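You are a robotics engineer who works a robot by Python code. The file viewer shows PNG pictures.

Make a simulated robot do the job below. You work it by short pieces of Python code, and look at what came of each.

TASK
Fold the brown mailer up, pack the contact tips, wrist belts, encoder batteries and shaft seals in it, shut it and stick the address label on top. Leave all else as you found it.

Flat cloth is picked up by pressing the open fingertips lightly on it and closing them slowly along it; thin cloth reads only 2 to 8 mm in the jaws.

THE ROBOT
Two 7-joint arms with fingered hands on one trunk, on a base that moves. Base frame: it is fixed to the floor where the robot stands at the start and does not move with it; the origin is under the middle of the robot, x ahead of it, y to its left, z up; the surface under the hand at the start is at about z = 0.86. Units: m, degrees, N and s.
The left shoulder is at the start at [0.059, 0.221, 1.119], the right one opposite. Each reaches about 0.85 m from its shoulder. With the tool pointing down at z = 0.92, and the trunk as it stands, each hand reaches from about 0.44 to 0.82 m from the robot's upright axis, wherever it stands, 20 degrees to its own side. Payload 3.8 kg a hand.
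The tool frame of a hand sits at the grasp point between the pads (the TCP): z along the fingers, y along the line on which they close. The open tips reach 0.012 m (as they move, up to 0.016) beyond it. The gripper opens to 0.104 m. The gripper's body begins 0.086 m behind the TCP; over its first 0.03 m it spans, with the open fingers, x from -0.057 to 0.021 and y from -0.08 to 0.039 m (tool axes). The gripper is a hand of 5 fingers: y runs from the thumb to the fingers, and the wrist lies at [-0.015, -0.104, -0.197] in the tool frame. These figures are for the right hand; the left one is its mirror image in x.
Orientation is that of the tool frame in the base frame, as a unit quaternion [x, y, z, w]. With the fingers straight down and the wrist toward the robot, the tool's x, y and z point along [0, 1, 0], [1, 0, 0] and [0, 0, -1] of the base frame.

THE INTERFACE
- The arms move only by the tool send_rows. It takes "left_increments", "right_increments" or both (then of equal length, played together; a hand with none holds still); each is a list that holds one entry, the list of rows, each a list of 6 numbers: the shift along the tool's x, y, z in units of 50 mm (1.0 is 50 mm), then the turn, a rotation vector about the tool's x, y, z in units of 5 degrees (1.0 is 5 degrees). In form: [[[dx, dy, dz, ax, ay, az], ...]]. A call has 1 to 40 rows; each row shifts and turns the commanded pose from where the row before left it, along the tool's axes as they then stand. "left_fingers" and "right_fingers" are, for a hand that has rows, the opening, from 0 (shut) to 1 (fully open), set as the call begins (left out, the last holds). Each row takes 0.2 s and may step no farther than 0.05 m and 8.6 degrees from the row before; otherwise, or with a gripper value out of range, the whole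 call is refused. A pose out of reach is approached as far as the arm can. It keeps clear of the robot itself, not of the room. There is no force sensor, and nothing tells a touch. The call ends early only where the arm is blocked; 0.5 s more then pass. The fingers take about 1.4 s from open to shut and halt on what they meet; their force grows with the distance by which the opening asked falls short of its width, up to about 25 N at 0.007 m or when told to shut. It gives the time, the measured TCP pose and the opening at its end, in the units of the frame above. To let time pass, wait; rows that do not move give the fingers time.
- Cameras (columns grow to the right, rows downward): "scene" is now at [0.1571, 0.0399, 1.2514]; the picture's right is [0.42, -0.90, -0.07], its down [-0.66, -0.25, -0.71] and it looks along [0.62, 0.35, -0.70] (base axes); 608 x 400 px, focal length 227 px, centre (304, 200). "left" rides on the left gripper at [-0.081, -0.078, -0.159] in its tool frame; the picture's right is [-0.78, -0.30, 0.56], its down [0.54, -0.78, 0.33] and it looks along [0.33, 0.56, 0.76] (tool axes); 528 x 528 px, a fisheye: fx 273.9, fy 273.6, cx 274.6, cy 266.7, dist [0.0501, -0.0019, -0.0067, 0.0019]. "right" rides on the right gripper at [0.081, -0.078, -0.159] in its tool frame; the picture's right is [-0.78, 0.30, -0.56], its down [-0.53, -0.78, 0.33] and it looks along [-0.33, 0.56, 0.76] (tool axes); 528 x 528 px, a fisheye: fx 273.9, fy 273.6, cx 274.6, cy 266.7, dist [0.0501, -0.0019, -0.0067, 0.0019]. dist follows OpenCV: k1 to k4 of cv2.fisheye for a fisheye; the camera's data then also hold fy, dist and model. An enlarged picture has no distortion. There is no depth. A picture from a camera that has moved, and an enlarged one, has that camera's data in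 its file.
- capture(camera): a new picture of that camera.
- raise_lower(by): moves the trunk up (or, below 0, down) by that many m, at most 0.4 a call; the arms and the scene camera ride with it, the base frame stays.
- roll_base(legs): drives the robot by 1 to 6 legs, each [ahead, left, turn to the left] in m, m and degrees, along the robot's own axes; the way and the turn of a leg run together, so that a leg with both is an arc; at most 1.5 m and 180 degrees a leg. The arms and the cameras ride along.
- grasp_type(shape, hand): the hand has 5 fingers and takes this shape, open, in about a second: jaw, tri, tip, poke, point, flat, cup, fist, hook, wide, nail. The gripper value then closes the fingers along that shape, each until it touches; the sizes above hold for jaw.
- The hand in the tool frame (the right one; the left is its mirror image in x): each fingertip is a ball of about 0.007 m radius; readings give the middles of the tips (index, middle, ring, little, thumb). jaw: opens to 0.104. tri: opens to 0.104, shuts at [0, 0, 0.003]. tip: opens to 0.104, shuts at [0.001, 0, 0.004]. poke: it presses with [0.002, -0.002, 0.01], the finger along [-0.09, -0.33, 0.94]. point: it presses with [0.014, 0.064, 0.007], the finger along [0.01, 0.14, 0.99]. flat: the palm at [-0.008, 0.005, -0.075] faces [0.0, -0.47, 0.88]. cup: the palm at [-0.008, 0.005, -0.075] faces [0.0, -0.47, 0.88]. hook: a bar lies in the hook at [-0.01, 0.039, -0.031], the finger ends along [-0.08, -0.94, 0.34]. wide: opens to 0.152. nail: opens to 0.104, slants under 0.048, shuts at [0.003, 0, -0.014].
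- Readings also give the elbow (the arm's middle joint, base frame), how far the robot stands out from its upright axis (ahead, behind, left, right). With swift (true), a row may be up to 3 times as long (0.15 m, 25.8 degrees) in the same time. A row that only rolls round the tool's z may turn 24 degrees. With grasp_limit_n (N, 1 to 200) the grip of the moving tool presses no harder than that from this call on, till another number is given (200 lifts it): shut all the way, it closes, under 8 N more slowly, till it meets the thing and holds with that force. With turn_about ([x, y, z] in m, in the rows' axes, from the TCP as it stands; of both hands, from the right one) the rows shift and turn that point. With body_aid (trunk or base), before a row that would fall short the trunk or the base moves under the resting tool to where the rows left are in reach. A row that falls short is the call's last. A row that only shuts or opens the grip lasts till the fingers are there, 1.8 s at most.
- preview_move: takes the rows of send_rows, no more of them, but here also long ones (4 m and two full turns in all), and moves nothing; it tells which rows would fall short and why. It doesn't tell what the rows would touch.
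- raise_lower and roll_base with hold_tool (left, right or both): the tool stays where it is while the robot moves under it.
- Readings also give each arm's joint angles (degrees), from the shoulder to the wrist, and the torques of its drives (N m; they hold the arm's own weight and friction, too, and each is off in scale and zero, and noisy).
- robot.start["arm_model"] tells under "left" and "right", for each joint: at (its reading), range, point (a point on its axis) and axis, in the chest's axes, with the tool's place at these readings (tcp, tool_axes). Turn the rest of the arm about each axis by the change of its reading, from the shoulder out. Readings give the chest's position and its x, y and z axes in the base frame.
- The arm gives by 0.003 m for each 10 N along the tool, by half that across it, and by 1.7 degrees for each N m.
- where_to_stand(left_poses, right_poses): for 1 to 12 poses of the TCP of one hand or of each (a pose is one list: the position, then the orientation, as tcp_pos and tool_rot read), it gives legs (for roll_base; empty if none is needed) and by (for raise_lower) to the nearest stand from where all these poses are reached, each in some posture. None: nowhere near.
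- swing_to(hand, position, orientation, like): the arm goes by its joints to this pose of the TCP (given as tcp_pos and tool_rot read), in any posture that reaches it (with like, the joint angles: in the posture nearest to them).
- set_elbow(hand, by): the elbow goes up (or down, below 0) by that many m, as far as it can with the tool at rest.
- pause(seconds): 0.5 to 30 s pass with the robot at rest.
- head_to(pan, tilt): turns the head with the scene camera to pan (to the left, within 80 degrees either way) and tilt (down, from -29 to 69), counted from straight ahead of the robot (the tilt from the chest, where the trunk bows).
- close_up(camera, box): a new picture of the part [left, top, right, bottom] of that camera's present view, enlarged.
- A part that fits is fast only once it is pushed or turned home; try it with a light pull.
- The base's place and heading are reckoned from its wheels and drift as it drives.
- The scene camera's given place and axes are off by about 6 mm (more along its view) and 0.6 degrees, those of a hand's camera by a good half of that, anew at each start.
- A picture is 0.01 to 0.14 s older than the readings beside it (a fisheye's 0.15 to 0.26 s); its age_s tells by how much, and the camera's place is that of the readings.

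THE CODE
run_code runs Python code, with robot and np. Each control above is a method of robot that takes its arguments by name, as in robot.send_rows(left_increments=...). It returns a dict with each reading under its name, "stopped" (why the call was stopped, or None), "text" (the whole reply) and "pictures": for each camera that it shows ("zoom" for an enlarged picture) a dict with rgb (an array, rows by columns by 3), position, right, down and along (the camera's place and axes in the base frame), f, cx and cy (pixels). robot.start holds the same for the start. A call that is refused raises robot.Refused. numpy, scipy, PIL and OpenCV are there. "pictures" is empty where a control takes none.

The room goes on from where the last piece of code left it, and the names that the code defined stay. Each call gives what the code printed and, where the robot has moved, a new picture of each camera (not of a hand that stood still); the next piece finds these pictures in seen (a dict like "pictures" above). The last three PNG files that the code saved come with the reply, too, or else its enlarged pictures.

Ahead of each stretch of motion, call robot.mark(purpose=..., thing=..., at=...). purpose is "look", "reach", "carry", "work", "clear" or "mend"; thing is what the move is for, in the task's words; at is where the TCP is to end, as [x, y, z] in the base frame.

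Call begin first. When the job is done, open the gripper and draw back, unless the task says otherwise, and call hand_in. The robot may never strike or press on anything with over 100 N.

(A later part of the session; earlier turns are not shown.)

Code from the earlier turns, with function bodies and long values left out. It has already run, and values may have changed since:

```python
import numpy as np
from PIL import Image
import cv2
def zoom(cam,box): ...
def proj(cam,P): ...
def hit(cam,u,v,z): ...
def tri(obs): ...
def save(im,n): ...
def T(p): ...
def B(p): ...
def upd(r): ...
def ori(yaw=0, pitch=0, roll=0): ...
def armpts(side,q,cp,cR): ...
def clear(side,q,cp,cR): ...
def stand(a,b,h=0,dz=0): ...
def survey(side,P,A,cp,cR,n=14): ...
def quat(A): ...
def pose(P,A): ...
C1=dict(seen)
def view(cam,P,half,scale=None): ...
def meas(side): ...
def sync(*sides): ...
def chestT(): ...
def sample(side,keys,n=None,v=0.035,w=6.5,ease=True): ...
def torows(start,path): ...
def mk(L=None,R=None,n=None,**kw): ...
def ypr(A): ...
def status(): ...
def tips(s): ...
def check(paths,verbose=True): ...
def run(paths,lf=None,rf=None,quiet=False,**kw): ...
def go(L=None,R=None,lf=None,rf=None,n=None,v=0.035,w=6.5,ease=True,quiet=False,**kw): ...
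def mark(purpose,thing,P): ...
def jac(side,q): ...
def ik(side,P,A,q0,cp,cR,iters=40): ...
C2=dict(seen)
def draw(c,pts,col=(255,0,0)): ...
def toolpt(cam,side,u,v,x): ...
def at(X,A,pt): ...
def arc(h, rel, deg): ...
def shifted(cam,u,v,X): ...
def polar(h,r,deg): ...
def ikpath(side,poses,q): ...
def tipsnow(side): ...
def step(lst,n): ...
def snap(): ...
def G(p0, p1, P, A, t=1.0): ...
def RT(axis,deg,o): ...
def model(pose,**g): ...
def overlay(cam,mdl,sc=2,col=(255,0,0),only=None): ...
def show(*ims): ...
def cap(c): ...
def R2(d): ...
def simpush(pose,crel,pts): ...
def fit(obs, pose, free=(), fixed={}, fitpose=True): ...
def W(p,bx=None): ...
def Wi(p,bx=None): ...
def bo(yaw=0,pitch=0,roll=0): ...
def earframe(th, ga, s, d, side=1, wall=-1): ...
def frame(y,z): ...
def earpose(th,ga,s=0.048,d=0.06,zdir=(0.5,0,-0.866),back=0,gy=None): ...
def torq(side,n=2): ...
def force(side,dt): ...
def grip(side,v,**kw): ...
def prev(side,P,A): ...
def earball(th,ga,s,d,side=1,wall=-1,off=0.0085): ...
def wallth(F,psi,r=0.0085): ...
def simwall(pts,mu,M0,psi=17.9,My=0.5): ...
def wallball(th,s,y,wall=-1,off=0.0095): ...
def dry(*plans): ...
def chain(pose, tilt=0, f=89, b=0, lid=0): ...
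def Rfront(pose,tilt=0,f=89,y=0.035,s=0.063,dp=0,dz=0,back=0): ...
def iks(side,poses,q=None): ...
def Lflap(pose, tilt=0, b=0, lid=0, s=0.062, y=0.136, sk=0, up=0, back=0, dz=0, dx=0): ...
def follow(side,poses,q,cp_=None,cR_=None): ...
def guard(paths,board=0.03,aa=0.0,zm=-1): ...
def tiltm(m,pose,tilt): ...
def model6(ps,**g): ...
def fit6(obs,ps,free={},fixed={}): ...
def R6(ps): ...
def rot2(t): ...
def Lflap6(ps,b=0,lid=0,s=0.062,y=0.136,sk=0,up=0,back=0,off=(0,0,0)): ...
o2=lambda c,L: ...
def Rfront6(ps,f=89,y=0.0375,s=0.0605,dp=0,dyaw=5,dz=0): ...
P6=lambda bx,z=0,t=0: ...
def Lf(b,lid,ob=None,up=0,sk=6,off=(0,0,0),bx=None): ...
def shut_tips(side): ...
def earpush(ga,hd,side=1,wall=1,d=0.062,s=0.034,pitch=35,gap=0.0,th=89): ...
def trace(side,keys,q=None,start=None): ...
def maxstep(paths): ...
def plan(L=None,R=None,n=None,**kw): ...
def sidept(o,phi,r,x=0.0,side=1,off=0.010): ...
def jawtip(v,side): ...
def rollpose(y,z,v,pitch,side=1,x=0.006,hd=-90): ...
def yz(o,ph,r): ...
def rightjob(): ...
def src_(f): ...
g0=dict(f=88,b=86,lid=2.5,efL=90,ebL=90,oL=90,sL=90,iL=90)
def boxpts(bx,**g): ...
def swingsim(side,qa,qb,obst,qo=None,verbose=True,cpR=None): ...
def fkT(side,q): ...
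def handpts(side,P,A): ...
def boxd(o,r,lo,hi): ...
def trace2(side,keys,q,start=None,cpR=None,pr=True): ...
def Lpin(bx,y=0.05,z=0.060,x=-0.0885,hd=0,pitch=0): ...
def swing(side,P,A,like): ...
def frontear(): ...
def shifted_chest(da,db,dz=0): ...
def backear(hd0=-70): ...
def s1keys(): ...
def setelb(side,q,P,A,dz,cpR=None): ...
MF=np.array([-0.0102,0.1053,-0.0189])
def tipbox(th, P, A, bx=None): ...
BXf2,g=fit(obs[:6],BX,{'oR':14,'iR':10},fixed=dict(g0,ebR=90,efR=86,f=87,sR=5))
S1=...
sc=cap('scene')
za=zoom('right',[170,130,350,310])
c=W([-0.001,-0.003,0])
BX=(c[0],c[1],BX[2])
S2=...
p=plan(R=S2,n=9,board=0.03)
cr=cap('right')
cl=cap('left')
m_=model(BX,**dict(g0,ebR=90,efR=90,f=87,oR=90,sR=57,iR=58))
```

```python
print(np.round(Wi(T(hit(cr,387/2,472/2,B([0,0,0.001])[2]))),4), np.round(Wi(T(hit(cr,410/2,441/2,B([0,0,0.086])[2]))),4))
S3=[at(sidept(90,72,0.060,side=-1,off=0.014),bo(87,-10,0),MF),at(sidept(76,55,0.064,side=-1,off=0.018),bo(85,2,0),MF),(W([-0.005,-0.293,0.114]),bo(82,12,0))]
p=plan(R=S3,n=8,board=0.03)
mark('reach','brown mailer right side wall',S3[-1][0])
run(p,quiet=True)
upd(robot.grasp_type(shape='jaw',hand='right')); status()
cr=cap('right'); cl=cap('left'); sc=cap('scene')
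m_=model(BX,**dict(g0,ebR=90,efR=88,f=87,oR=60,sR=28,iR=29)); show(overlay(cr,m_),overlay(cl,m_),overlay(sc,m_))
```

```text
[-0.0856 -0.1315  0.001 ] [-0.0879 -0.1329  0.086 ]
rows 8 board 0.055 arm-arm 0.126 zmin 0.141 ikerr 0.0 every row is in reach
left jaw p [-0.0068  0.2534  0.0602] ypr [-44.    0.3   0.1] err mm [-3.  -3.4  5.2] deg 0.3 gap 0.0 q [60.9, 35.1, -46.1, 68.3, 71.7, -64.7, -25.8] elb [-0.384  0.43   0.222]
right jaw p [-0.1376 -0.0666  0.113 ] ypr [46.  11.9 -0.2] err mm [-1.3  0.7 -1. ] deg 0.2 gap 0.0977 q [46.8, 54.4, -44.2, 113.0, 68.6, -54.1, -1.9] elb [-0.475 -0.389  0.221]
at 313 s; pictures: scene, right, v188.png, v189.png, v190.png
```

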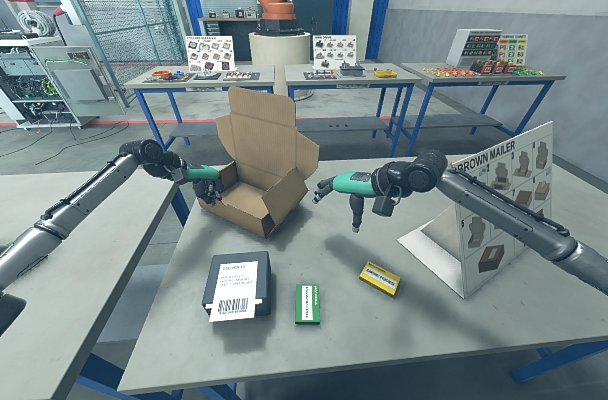

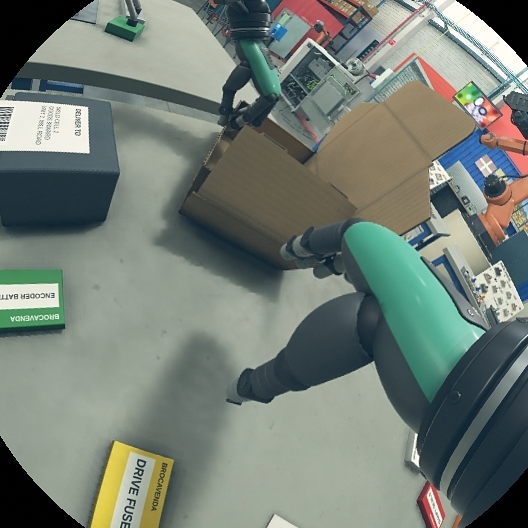

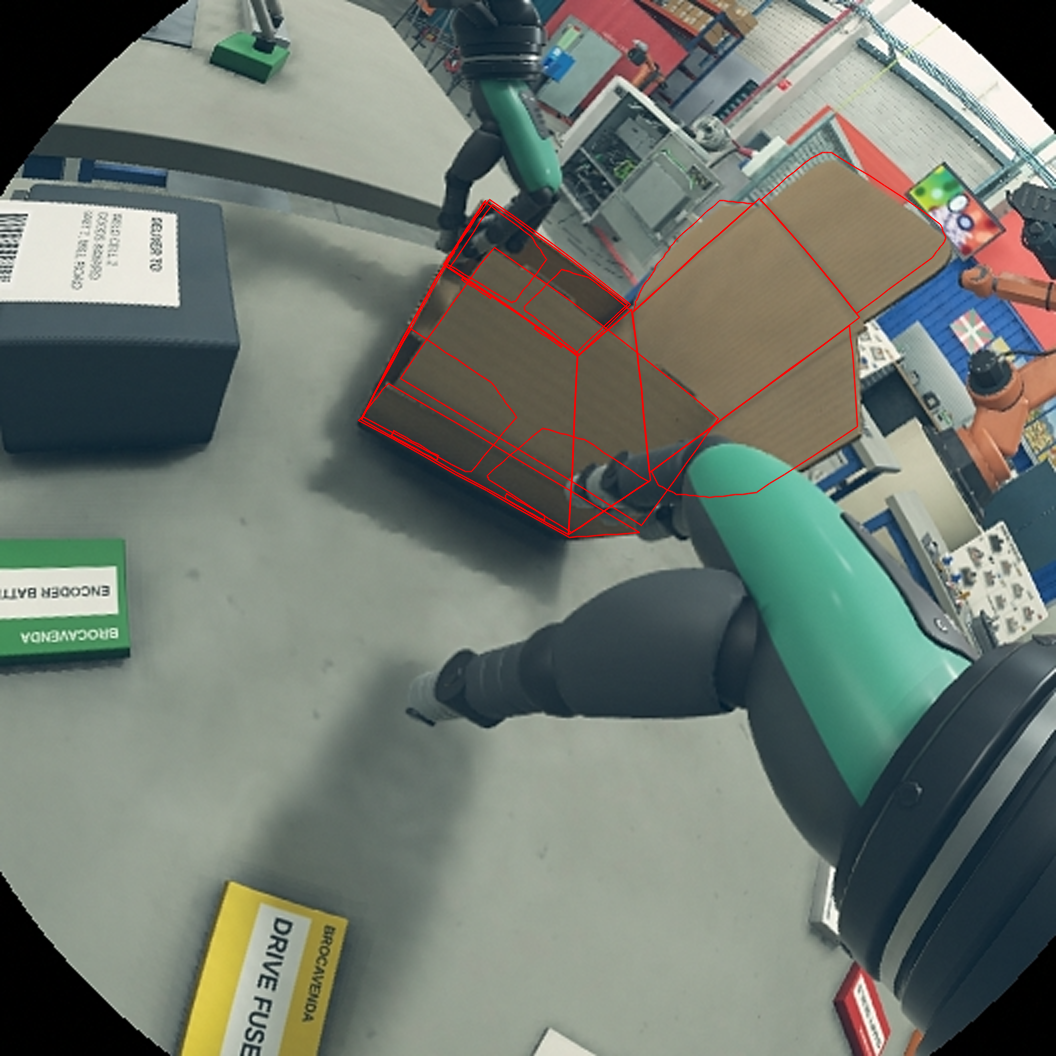

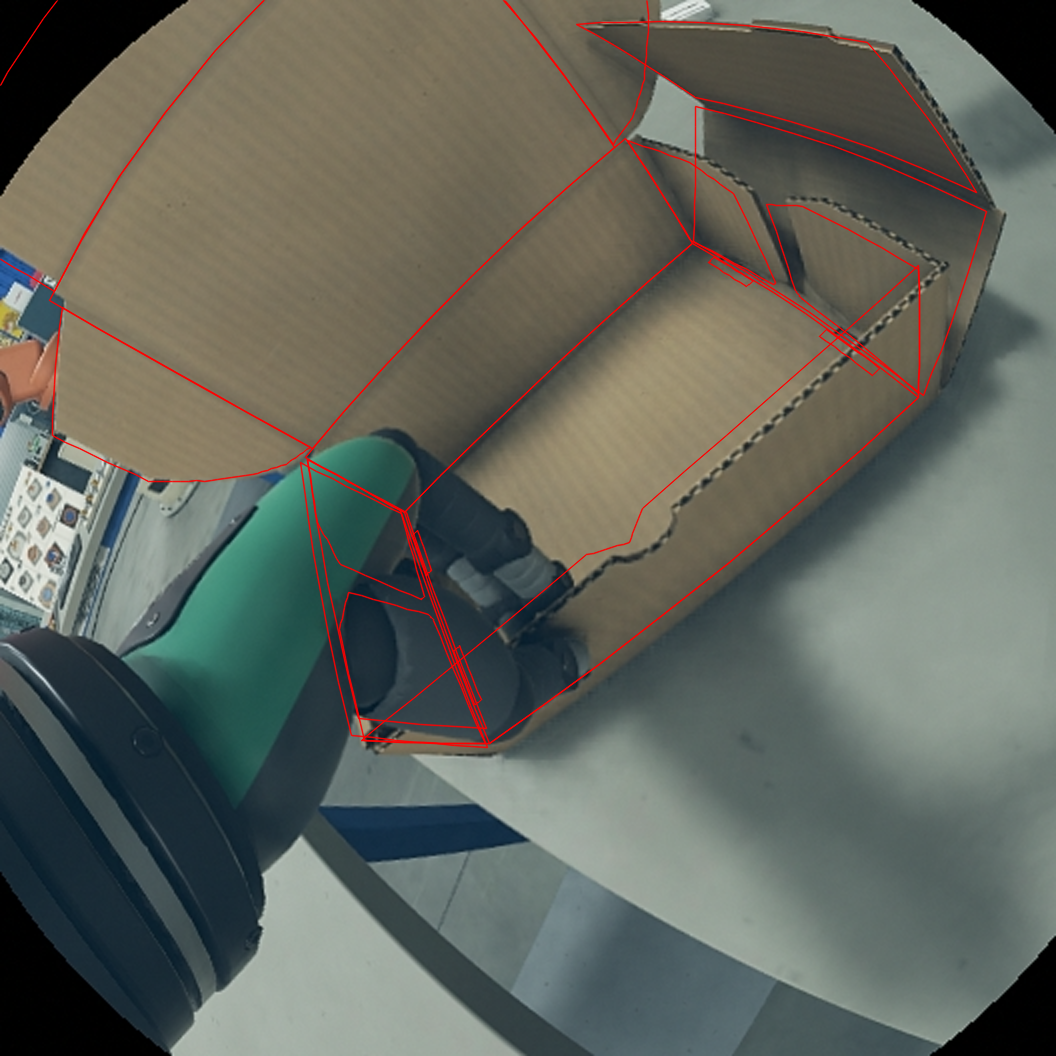

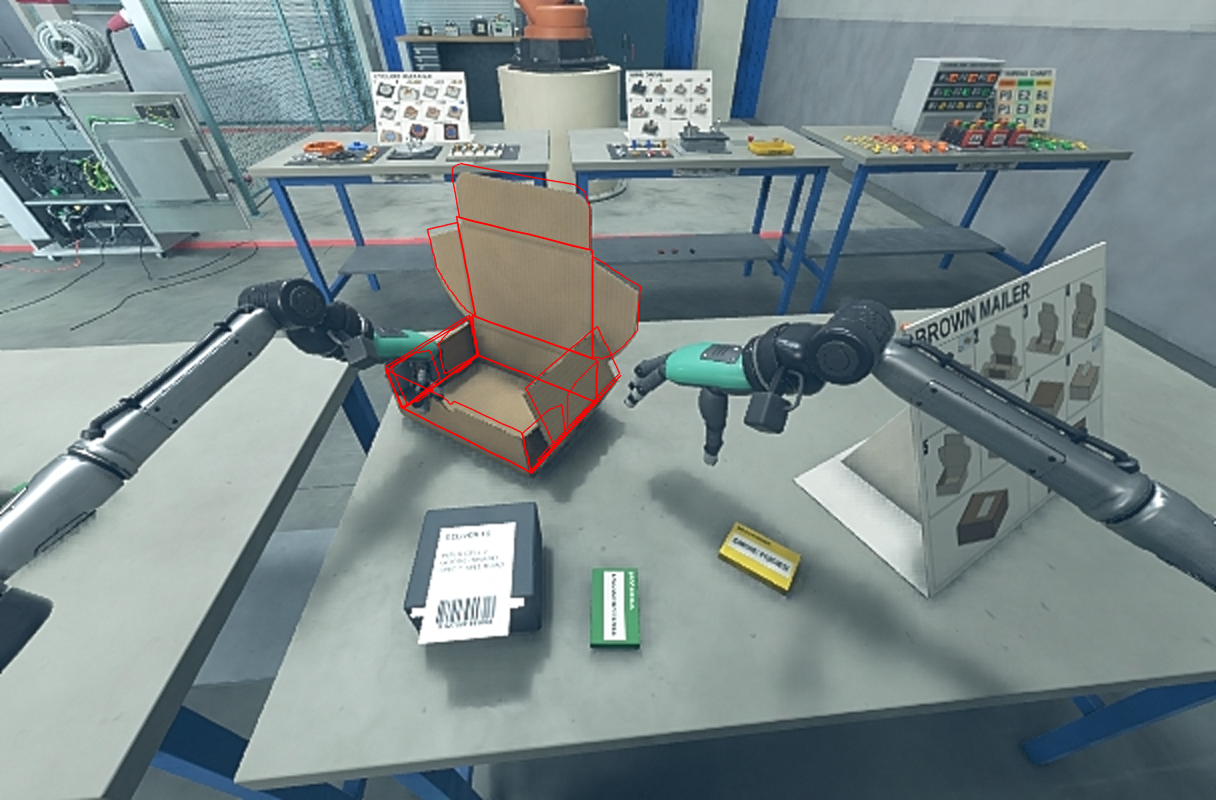

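```python
v0=0.62
a0=yz(60,57,0.055)+[0.012,0.004]
k0=[rollpose(a0[0],a0[1],v0,20,side=-1,hd=-86)]
p=plan(R=k0,n=4,board=0.03)
mark('reach','brown mailer right side wall',k0[-1][0])
run(p,rf=v0,quiet=True)
ks=[rollpose(*yz(78,62,0.055),v0,16,side=-1,hd=-88),rollpose(*yz(89,78,0.055),v0,7,side=-1),rollpose(0.066,0.085,v0,0,side=-1),rollpose(0.066,0.054,v0,-2,side=-1)]
p=plan(R=ks,n=11,board=0.03)
mark('work','brown mailer right side wall',ks[-1][0])
r=run(p)
print(np.round([Wi(t) for t in tips('right')],4))
cr=cap('right'); cl=cap('left')
m_=model(BX,**dict(g0,ebR=90,efR=90,f=87,oR=90,sR=64,iR=64)); show(overlay(cr,m_),overlay(cl,m_))
```

```text
rows 4 board 0.059 arm-arm 0.204 zmin 0.13 ikerr 0.0 every row is in reach
rows 11 board 0.067 arm-arm 0.108 zmin 0.098 ikerr 0.0 every row is in reach
left jaw p [-0.0068  0.2534  0.0602] ypr [-44.    0.3  -0.1] err mm [-3.  -3.3  5.2] deg 0.4 gap 0.0 q [60.9, 35.1, -46.1, 68.3, 71.7, -64.7, -25.8] elb [-0.384  0.43   0.222]
right jaw p [-0.0279  0.0851  0.0637] ypr [54.3 -1.8 -0.1] err mm [-2.2  0.3  0.6] deg 0.4 gap 0.0621 q [69.7, 10.1, -58.5, 59.1, 64.7, -64.0, -17.0] elb [-0.341 -0.186  0.235]
[[-0.0128 -0.0674  0.0588]
 [ 0.0038 -0.0674  0.0581]
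 [ 0.0206 -0.0659  0.0626]
 [ 0.0362 -0.0637  0.0739]
 [-0.0062 -0.147   0.0619]]
at 318 s; pictures: scene, right, v191.png, v192.png
```

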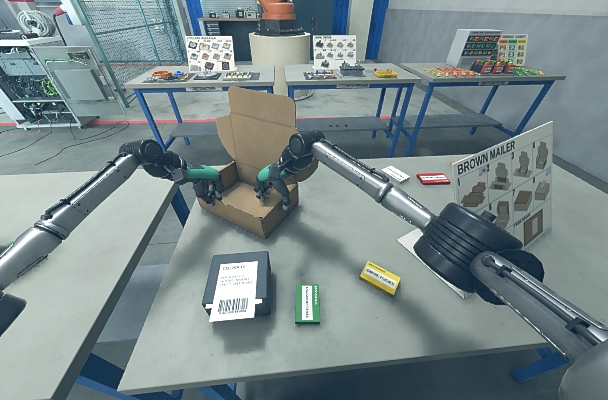

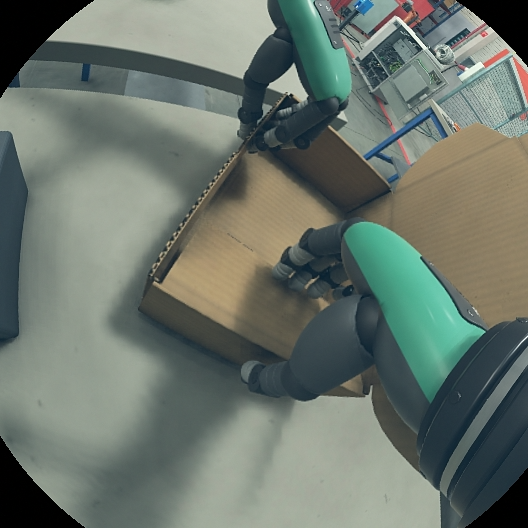

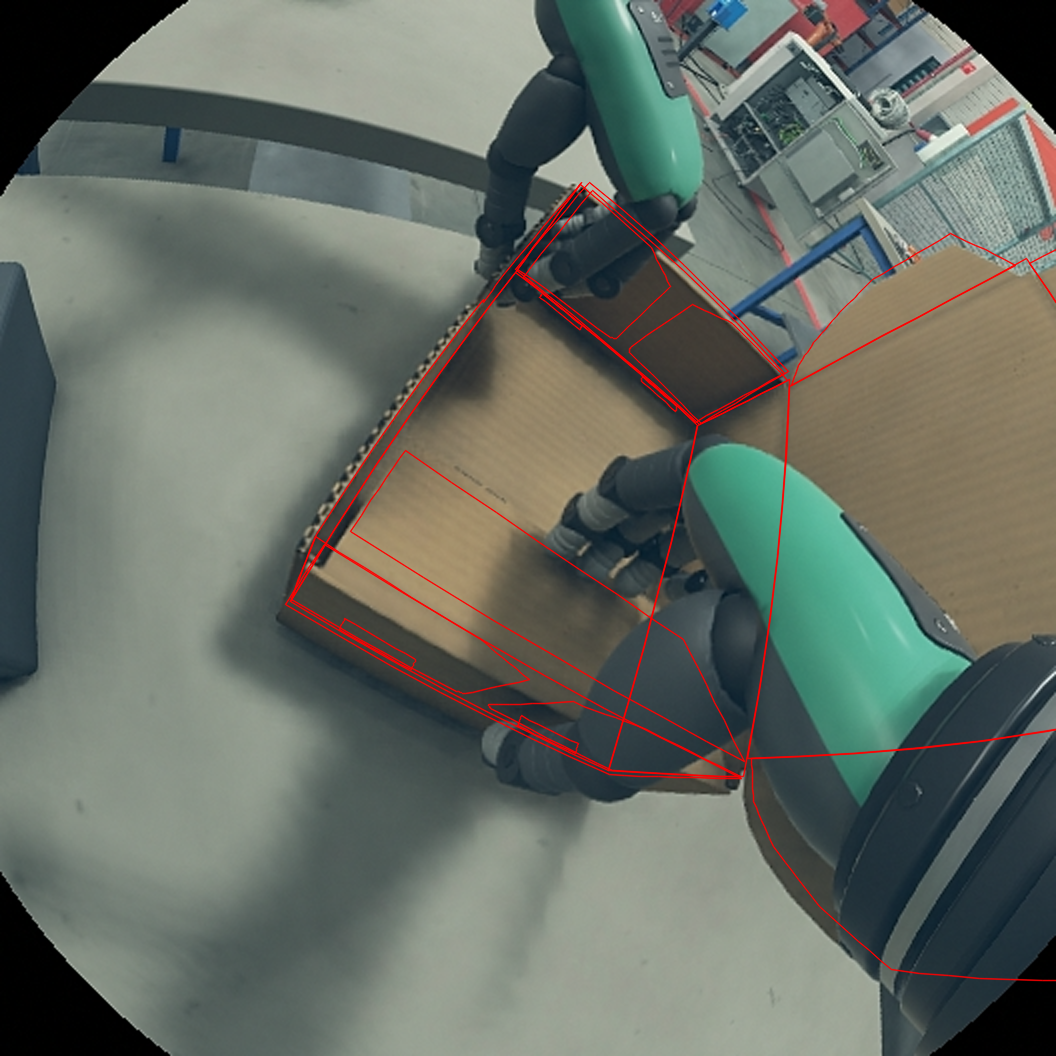

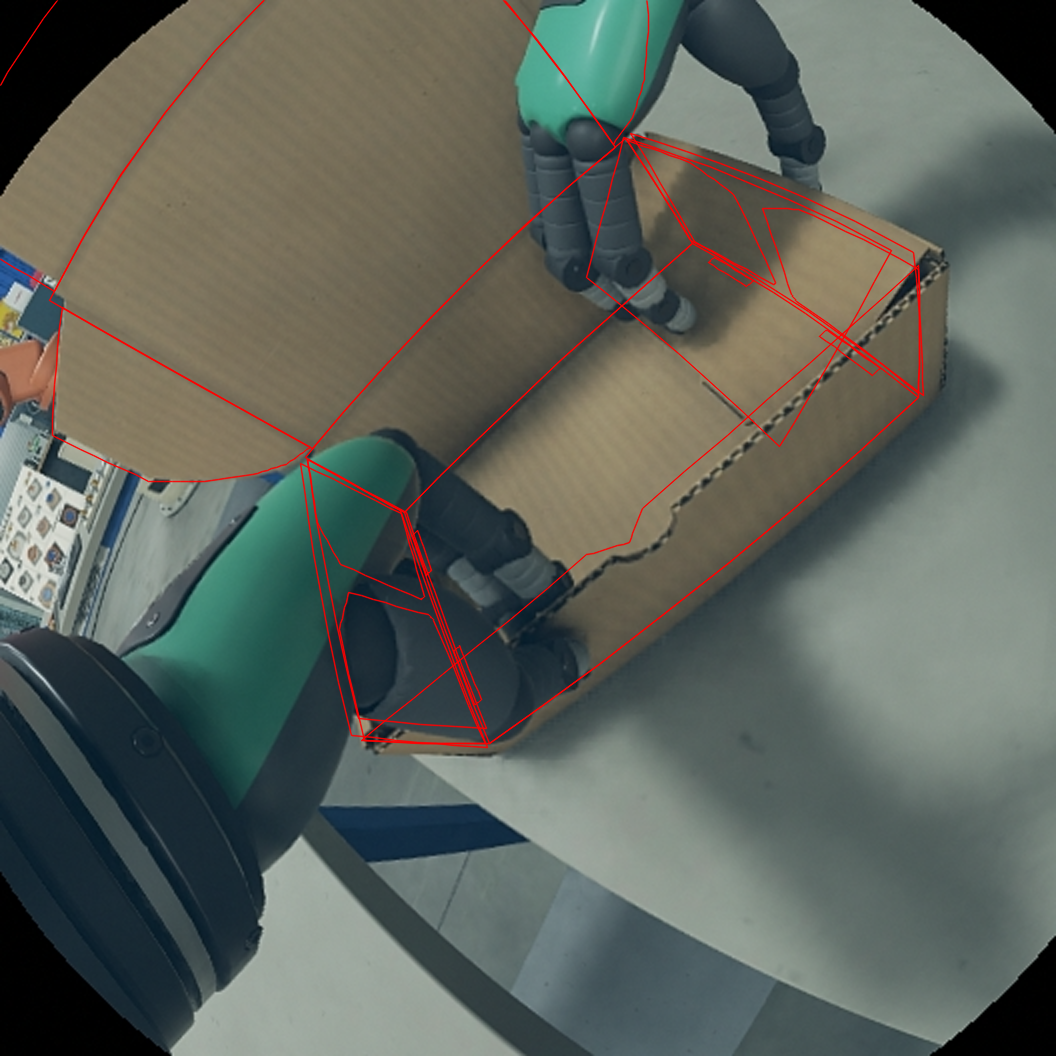

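```python
ks=[rollpose(0.091,0.043,0.34,-5,side=-1),(W([-0.005,-0.1175,0.023]),bo(90,-8,0))]
p=plan(R=ks,n=5,board=0.03)
mark('work','brown mailer right side wall',W([-0.005,-0.1285,0.026]))
run(p,rf=0.34)
print(np.round([Wi(t) for t in tips('right')],4))
ks=[(W([-0.005,-0.1285,0.026]),bo(90,-7,0))]
p=plan(R=ks,n=3,board=0.03)
r=run(p,rf=0.0)
upd(robot.pause(seconds=0.5)); status()
print(np.round([Wi(t) for t in tips('right')],4))
cr=cap('right'); cl=cap('left'); zl=zoom('left',[300,60,500,260])
m_=model(BX,**dict(g0,ebR=90,efR=90,f=87,oR=90,sR=90,iR=90)); show(overlay(cr,m_),cv2.resize(zl['rgb'],None,fx=2,fy=2,interpolation=cv2.INTER_CUBIC))
```

```text
rows 5 board 0.099 arm-arm 0.106 zmin 0.059 ikerr 0.0 every row is in reach
left jaw p [-0.0068  0.2534  0.0601] ypr [-44.    0.3  -0.1] err mm [-3.  -3.3  5.1] deg 0.4 gap 0.0 q [61.0, 35.1, -46.1, 68.4, 71.7, -64.7, -25.8] elb [-0.384  0.43   0.222]
right jaw p [-0.0345  0.0759  0.0233] ypr [54.2 -7.7  0. ] err mm [-1.4  1.3  0.3] deg 0.3 gap 0.0359 q [69.7, 7.8, -62.0, 53.3, 64.7, -64.8, -18.3] elb [-0.342 -0.18   0.234]
[[-0.0122 -0.0929  0.0156]
 [ 0.0039 -0.0908  0.0164]
 [ 0.0201 -0.0946  0.0205]
 [ 0.0354 -0.0907  0.0325]
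 [-0.0074 -0.1387  0.0245]]
rows 3 board 0.095 arm-arm 0.11 zmin 0.06 ikerr 0.0001 every row is in reach
left jaw p [-0.0069  0.2516  0.06  ] ypr [-44.1   0.4  -0.2] err mm [-3.1 -5.1  5. ] deg 0.5 gap 0.0 q [60.9, 35.1, -46.1, 68.6, 71.8, -64.8, -25.8] elb [-0.384  0.43   0.222]
right jaw p [-0.0418  0.0697  0.0256] ypr [54.1 -6.7  0.3] err mm [-2.3  3.9 -0.4] deg 0.4 gap 0.0273 q [68.2, 11.1, -61.5, 58.7, 64.6, -65.0, -16.7] elb [-0.344 -0.194  0.227]
left jaw p [-0.0066  0.2515  0.06  ] ypr [-44.1   0.4  -0. ] err mm [-2.8 -5.2  5. ] deg 0.4 gap 0.0 q [60.9, 35.1, -46.1, 68.5, 71.8, -64.8, -25.8] elb [-0.384  0.43   0.222]
right jaw p [-0.0412  0.0669  0.0255] ypr [54.  -6.9  0.2] err mm [-1.7  1.2 -0.5] deg 0.2 gap 0.0249 q [68.2, 11.2, -61.5, 58.7, 64.5, -65.1, -16.6] elb [-0.344 -0.194  0.23 ]
[[-0.0132 -0.1105  0.0195]
 [ 0.0034 -0.1095  0.02  ]
 [ 0.0196 -0.1092  0.0234]
 [ 0.0359 -0.1101  0.0357]
 [-0.0079 -0.1412  0.0251]]
at 321 s; pictures: scene, right, v193.png, v194.png
```

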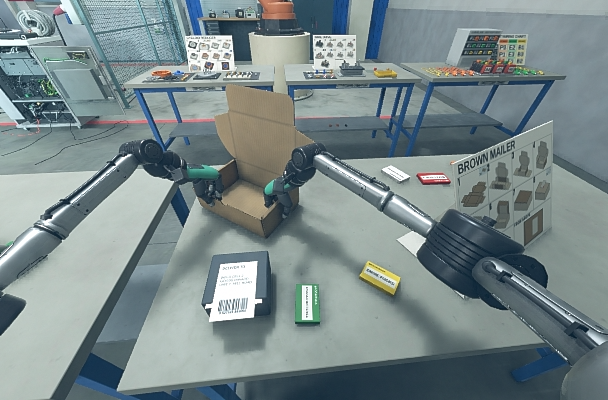

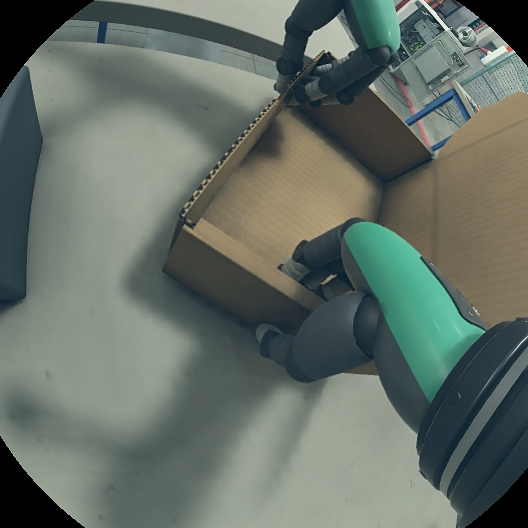

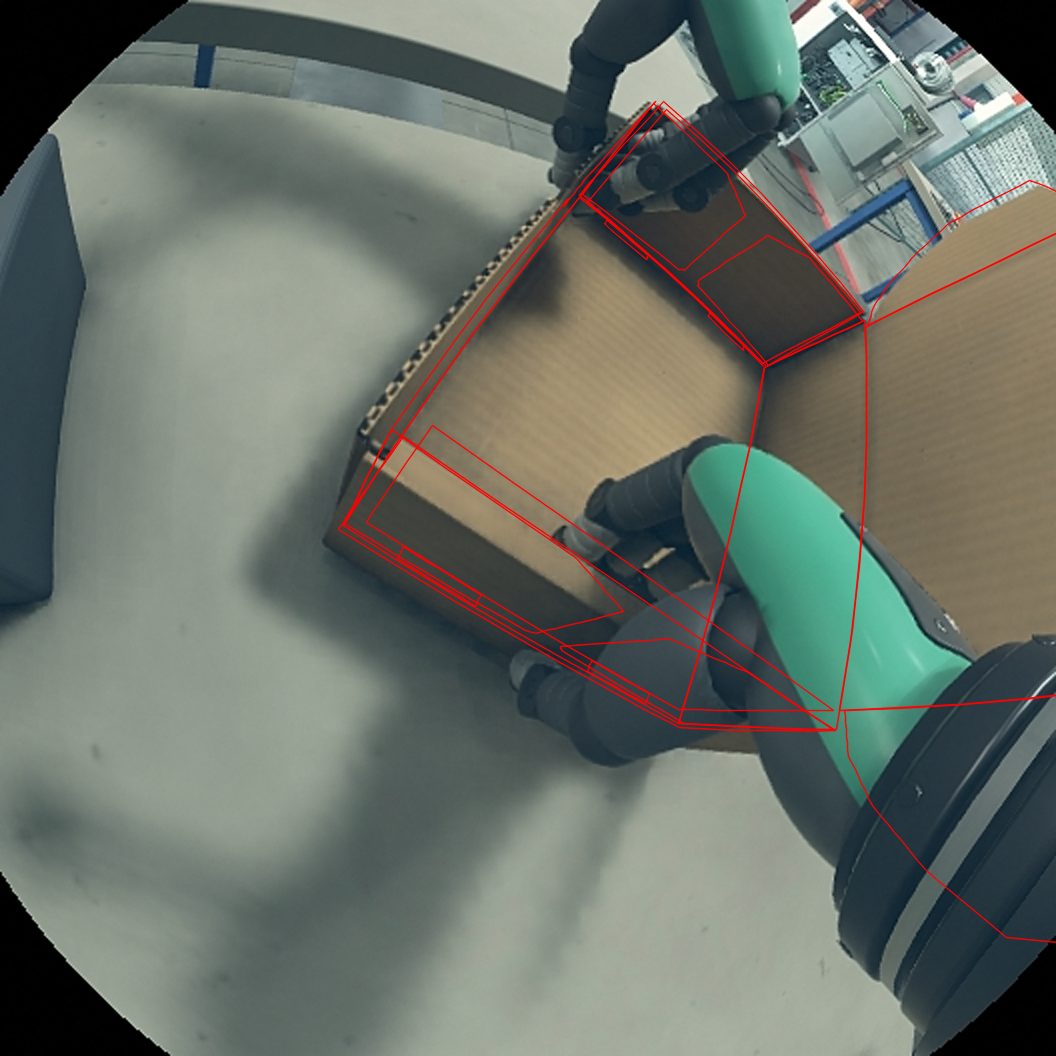

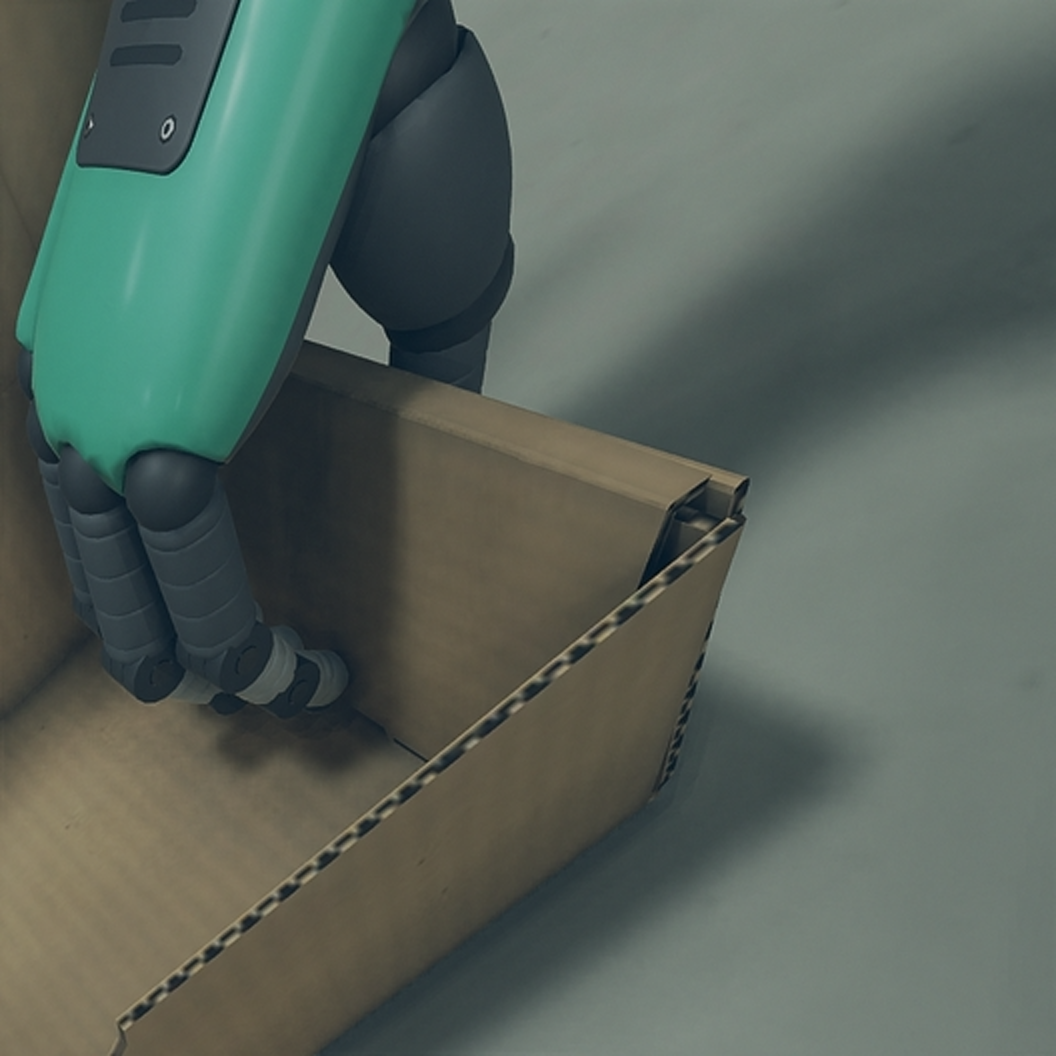

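```python
ks=[(W([-0.005,-0.134,0.0255]),bo(90,-7,0))]
p=plan(R=ks,n=3,board=0.03)
mark('work','brown mailer right side wall',ks[-1][0])
r=run(p)
upd(robot.pause(seconds=0.5)); status()
print(np.round([Wi(t) for t in tips('right')],4))
cr=cap('right'); cl=cap('left'); zl=zoom('left',[330,90,490,250])
show(overlay(cr,m_),cv2.resize(zl['rgb'],None,fx=2,fy=2,interpolation=cv2.INTER_CUBIC))
```

```text
rows 3 board 0.092 arm-arm 0.118 zmin 0.061 ikerr 0.0 every row is in reach
left jaw p [-0.0065  0.2551  0.0598] ypr [-44.1   0.3  -0. ] err mm [-2.7 -1.6  4.8] deg 0.3 gap 0.0 q [60.9, 35.1, -46.1, 68.4, 71.8, -64.8, -25.9] elb [-0.384  0.43   0.222]
right jaw p [-0.0447  0.0638  0.0258] ypr [54.1 -6.8  0.4] err mm [-1.9  2.5  0.3] deg 0.4 gap 0.0106 q [67.7, 12.3, -61.4, 60.3, 64.6, -65.2, -16.3] elb [-0.346 -0.199  0.225]
left jaw p [-0.0065  0.2549  0.0598] ypr [-44.1   0.4  -0. ] err mm [-2.7 -1.8  4.8] deg 0.4 gap 0.0 q [60.9, 35.1, -46.1, 68.4, 71.8, -64.8, -25.9] elb [-0.384  0.43   0.222]
right jaw p [-0.0448  0.0636  0.0257] ypr [54.2 -6.8  0.4] err mm [-2.   2.4  0.2] deg 0.5 gap 0.0106 q [67.7, 12.3, -61.4, 60.2, 64.6, -65.3, -16.5] elb [-0.346 -0.199  0.225]
[[-0.0129 -0.1217  0.0199]
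 [ 0.0021 -0.1208  0.0218]
 [ 0.0193 -0.12    0.0238]
 [ 0.0349 -0.1203  0.0364]
 [-0.0075 -0.1397  0.0251]]
at 323 s; pictures: scene, right, v195.png, v196.png
```

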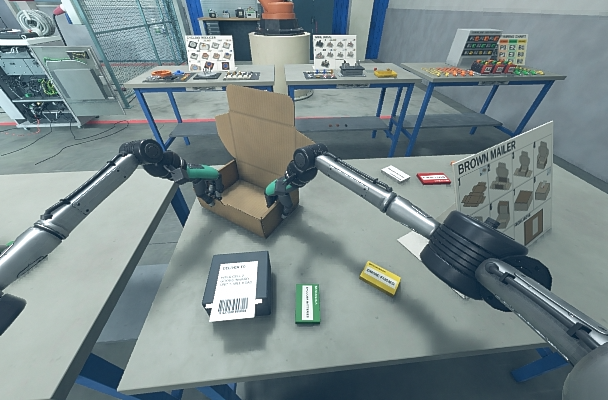

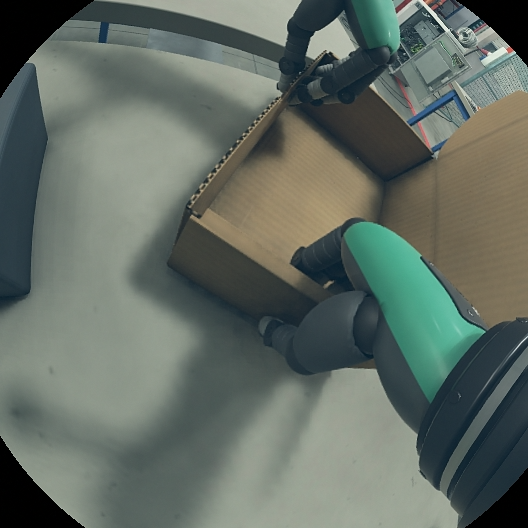

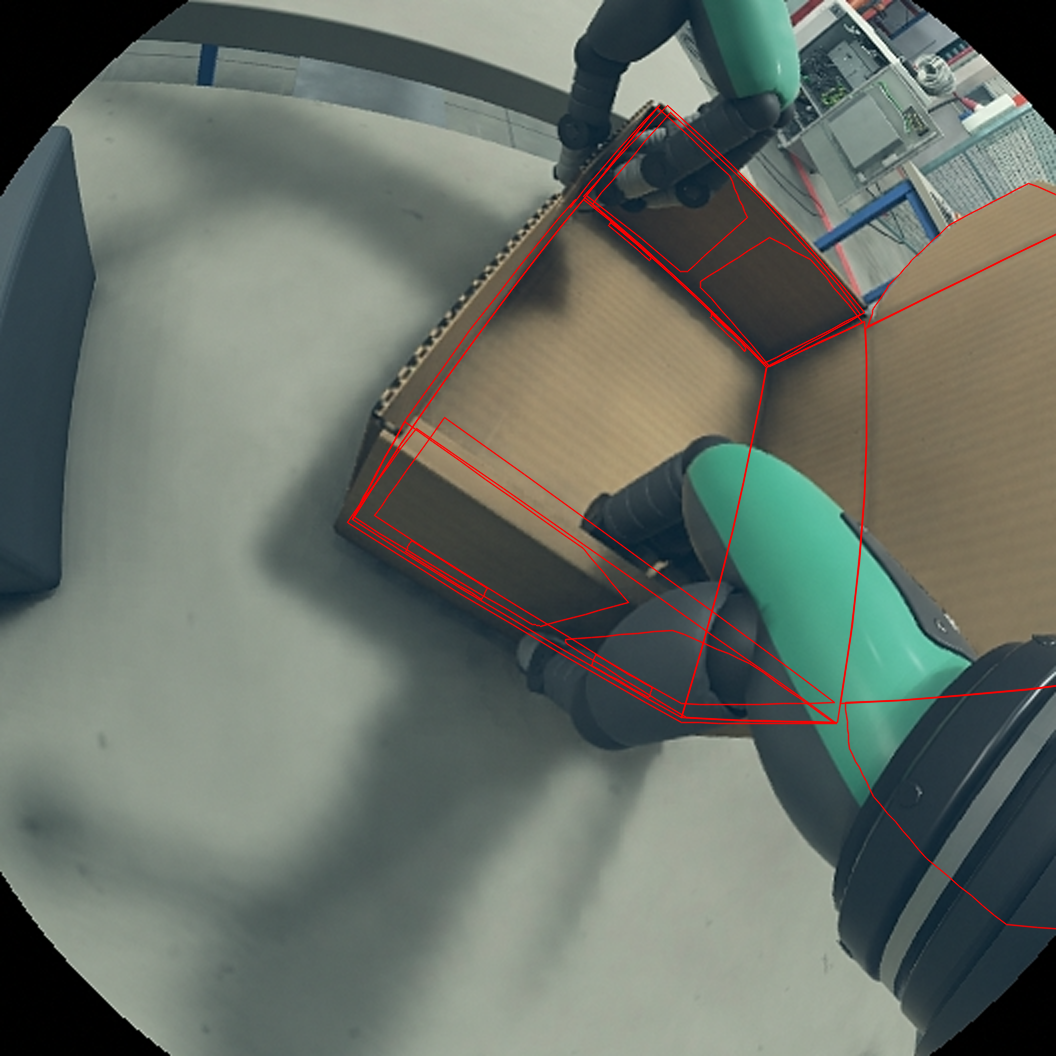

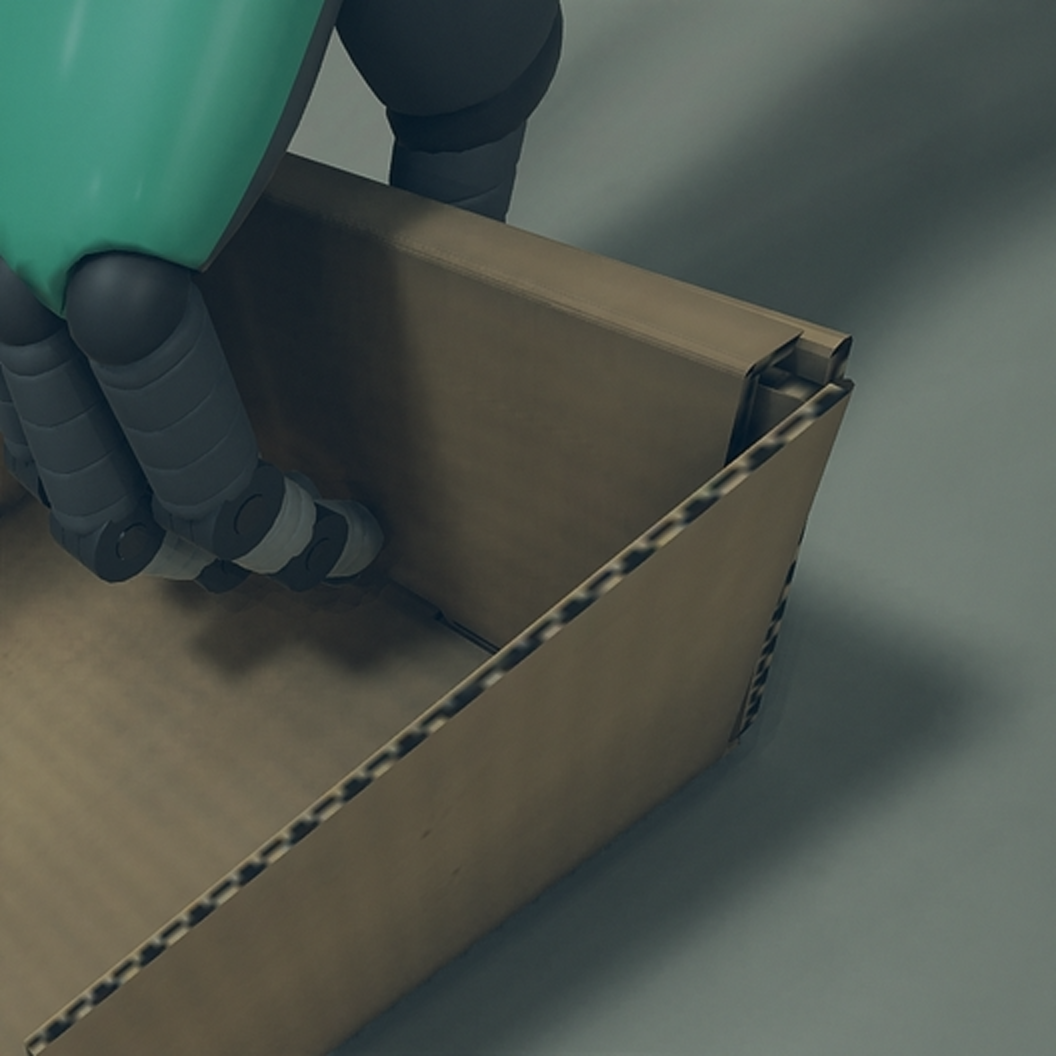

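```python
print([n for n in ['S0','S1','S2','C1','C2','ZS2','Zl','ZR','ZL','SC','zooms'] if isinstance(globals()[n],dict)])
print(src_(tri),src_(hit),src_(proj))
for n in ['S0','C1','C2','ZS2','Zl','ZR','ZL','SC','ZI']:
    o_=globals()[n]
    if isinstance(o_,dict): print(n,list(o_.keys())[:8], np.round(T(np.array(o_['position'])),3) if 'position' in o_ else '')
cl=cap('left'); show(cv2.resize(cl['rgb'],None,fx=2,fy=2,interpolation=cv2.INTER_CUBIC))
print(list(robot.start['pictures'].keys()))
```

```text
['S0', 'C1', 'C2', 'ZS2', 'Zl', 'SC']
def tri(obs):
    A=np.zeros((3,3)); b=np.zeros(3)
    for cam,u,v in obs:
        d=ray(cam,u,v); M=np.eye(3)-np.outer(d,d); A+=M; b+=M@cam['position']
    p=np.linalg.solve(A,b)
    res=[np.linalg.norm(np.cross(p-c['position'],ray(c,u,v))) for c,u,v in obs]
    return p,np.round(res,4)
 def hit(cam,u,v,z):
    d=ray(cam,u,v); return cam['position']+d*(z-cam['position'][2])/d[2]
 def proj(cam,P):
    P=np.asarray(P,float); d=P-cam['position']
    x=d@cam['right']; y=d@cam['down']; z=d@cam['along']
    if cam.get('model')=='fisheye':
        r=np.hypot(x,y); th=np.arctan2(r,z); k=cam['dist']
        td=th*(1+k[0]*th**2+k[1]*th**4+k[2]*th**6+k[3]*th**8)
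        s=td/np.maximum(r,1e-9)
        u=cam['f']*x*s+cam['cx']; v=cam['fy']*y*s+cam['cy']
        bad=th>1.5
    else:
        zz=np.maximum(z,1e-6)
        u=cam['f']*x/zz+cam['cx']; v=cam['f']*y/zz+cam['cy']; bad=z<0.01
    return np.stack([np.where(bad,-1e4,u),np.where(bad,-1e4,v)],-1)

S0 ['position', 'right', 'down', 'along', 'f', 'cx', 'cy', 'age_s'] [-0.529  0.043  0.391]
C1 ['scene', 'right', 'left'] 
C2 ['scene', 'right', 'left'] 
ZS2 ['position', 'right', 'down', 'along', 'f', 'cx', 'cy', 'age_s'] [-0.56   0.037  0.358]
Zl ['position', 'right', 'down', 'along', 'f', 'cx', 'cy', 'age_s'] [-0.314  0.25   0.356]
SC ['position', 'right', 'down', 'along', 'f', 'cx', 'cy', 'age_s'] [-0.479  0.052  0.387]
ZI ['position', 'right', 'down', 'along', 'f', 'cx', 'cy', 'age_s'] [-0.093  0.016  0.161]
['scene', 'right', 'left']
at 323 s; pictures: v197.png
```

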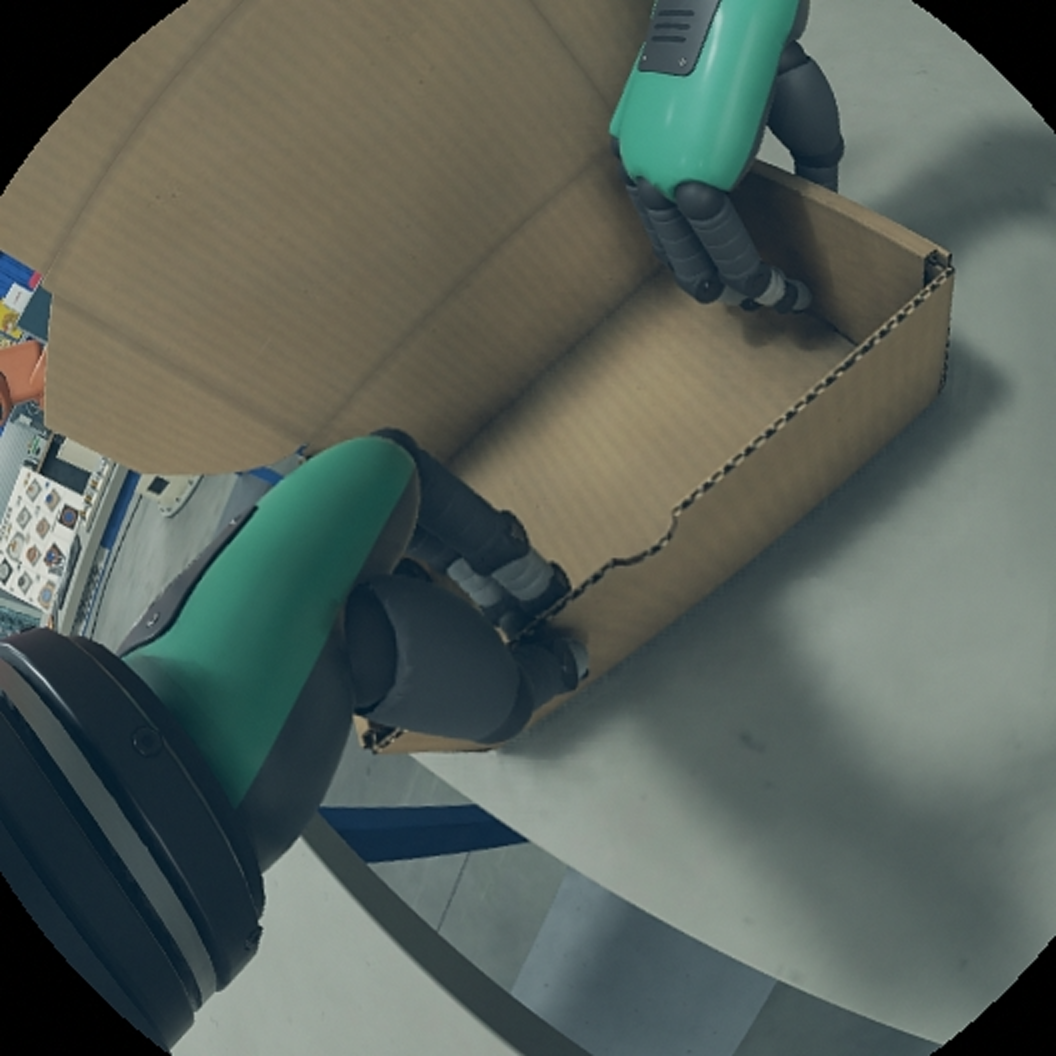

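```python
cr=cap('right')
for nm,c in (('left',cl),('right',cr)):
    print(nm,np.round(proj(c,B(np.array([[0.11,-0.48,0.01],[0.18,-0.64,0.01],[0.05,-0.62,0.01],[0.16,-0.36,0.01]])))))
for nm in ('Zl','ZS2','SC'):
    print(nm,'rgb' in globals()[nm])
ims=[]
for C in (C1,C2):
    for k in C:
        uv=proj(C[k],B(np.array([[0.11,-0.48,0.01],[0.18,-0.64,0.01],[0.05,-0.62,0.01]]))); print(k,np.round(uv).tolist())
zi=zoom('left',[330,0,400,30]); show(cv2.resize(zi['rgb'],None,fx=2,fy=2,interpolation=cv2.INTER_CUBIC))
```

```text
left [[361. -12.]
 [348. -23.]
 [391. -34.]
 [331.  12.]]
right [[403. 611.]
 [421. 622.]
 [377. 660.]
 [425. 554.]]
Zl True
ZS2 True
SC True
scene [[452.0, 140.0], [485.0, 128.0], [506.0, 149.0]]
right [[405.0, 373.0], [431.0, 367.0], [425.0, 405.0]]
left [[547.0, -8.0], [550.0, -24.0], [585.0, -10.0]]
scene [[452.0, 140.0], [485.0, 128.0], [506.0, 149.0]]
right [[420.0, 314.0], [440.0, 320.0], [452.0, 357.0]]
left [[348.0, 4.0], [334.0, -13.0], [385.0, -26.0]]
at 323 s; pictures: v198.png
```

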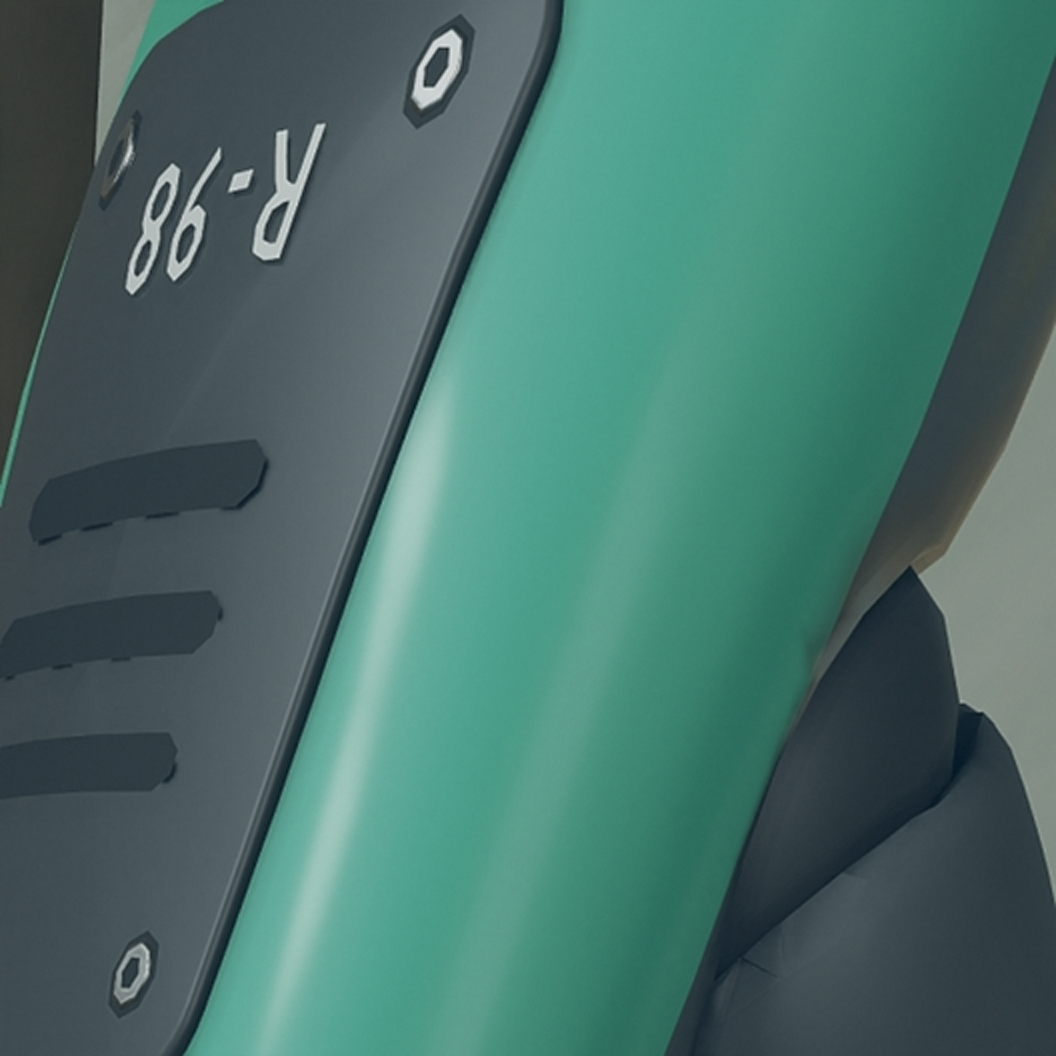

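```python
import os
zq=zoom('left',[300,0,528,228])
im=np.array(Image.open('v181.png')) if os.path.exists('v181.png') else None
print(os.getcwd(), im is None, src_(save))
crop=im[0:400,100:420]; show(cv2.resize(crop,None,fx=3,fy=3,interpolation=cv2.INTER_CUBIC))
```

```text
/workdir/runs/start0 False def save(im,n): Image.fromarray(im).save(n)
at 323 s; pictures: v199.png
```

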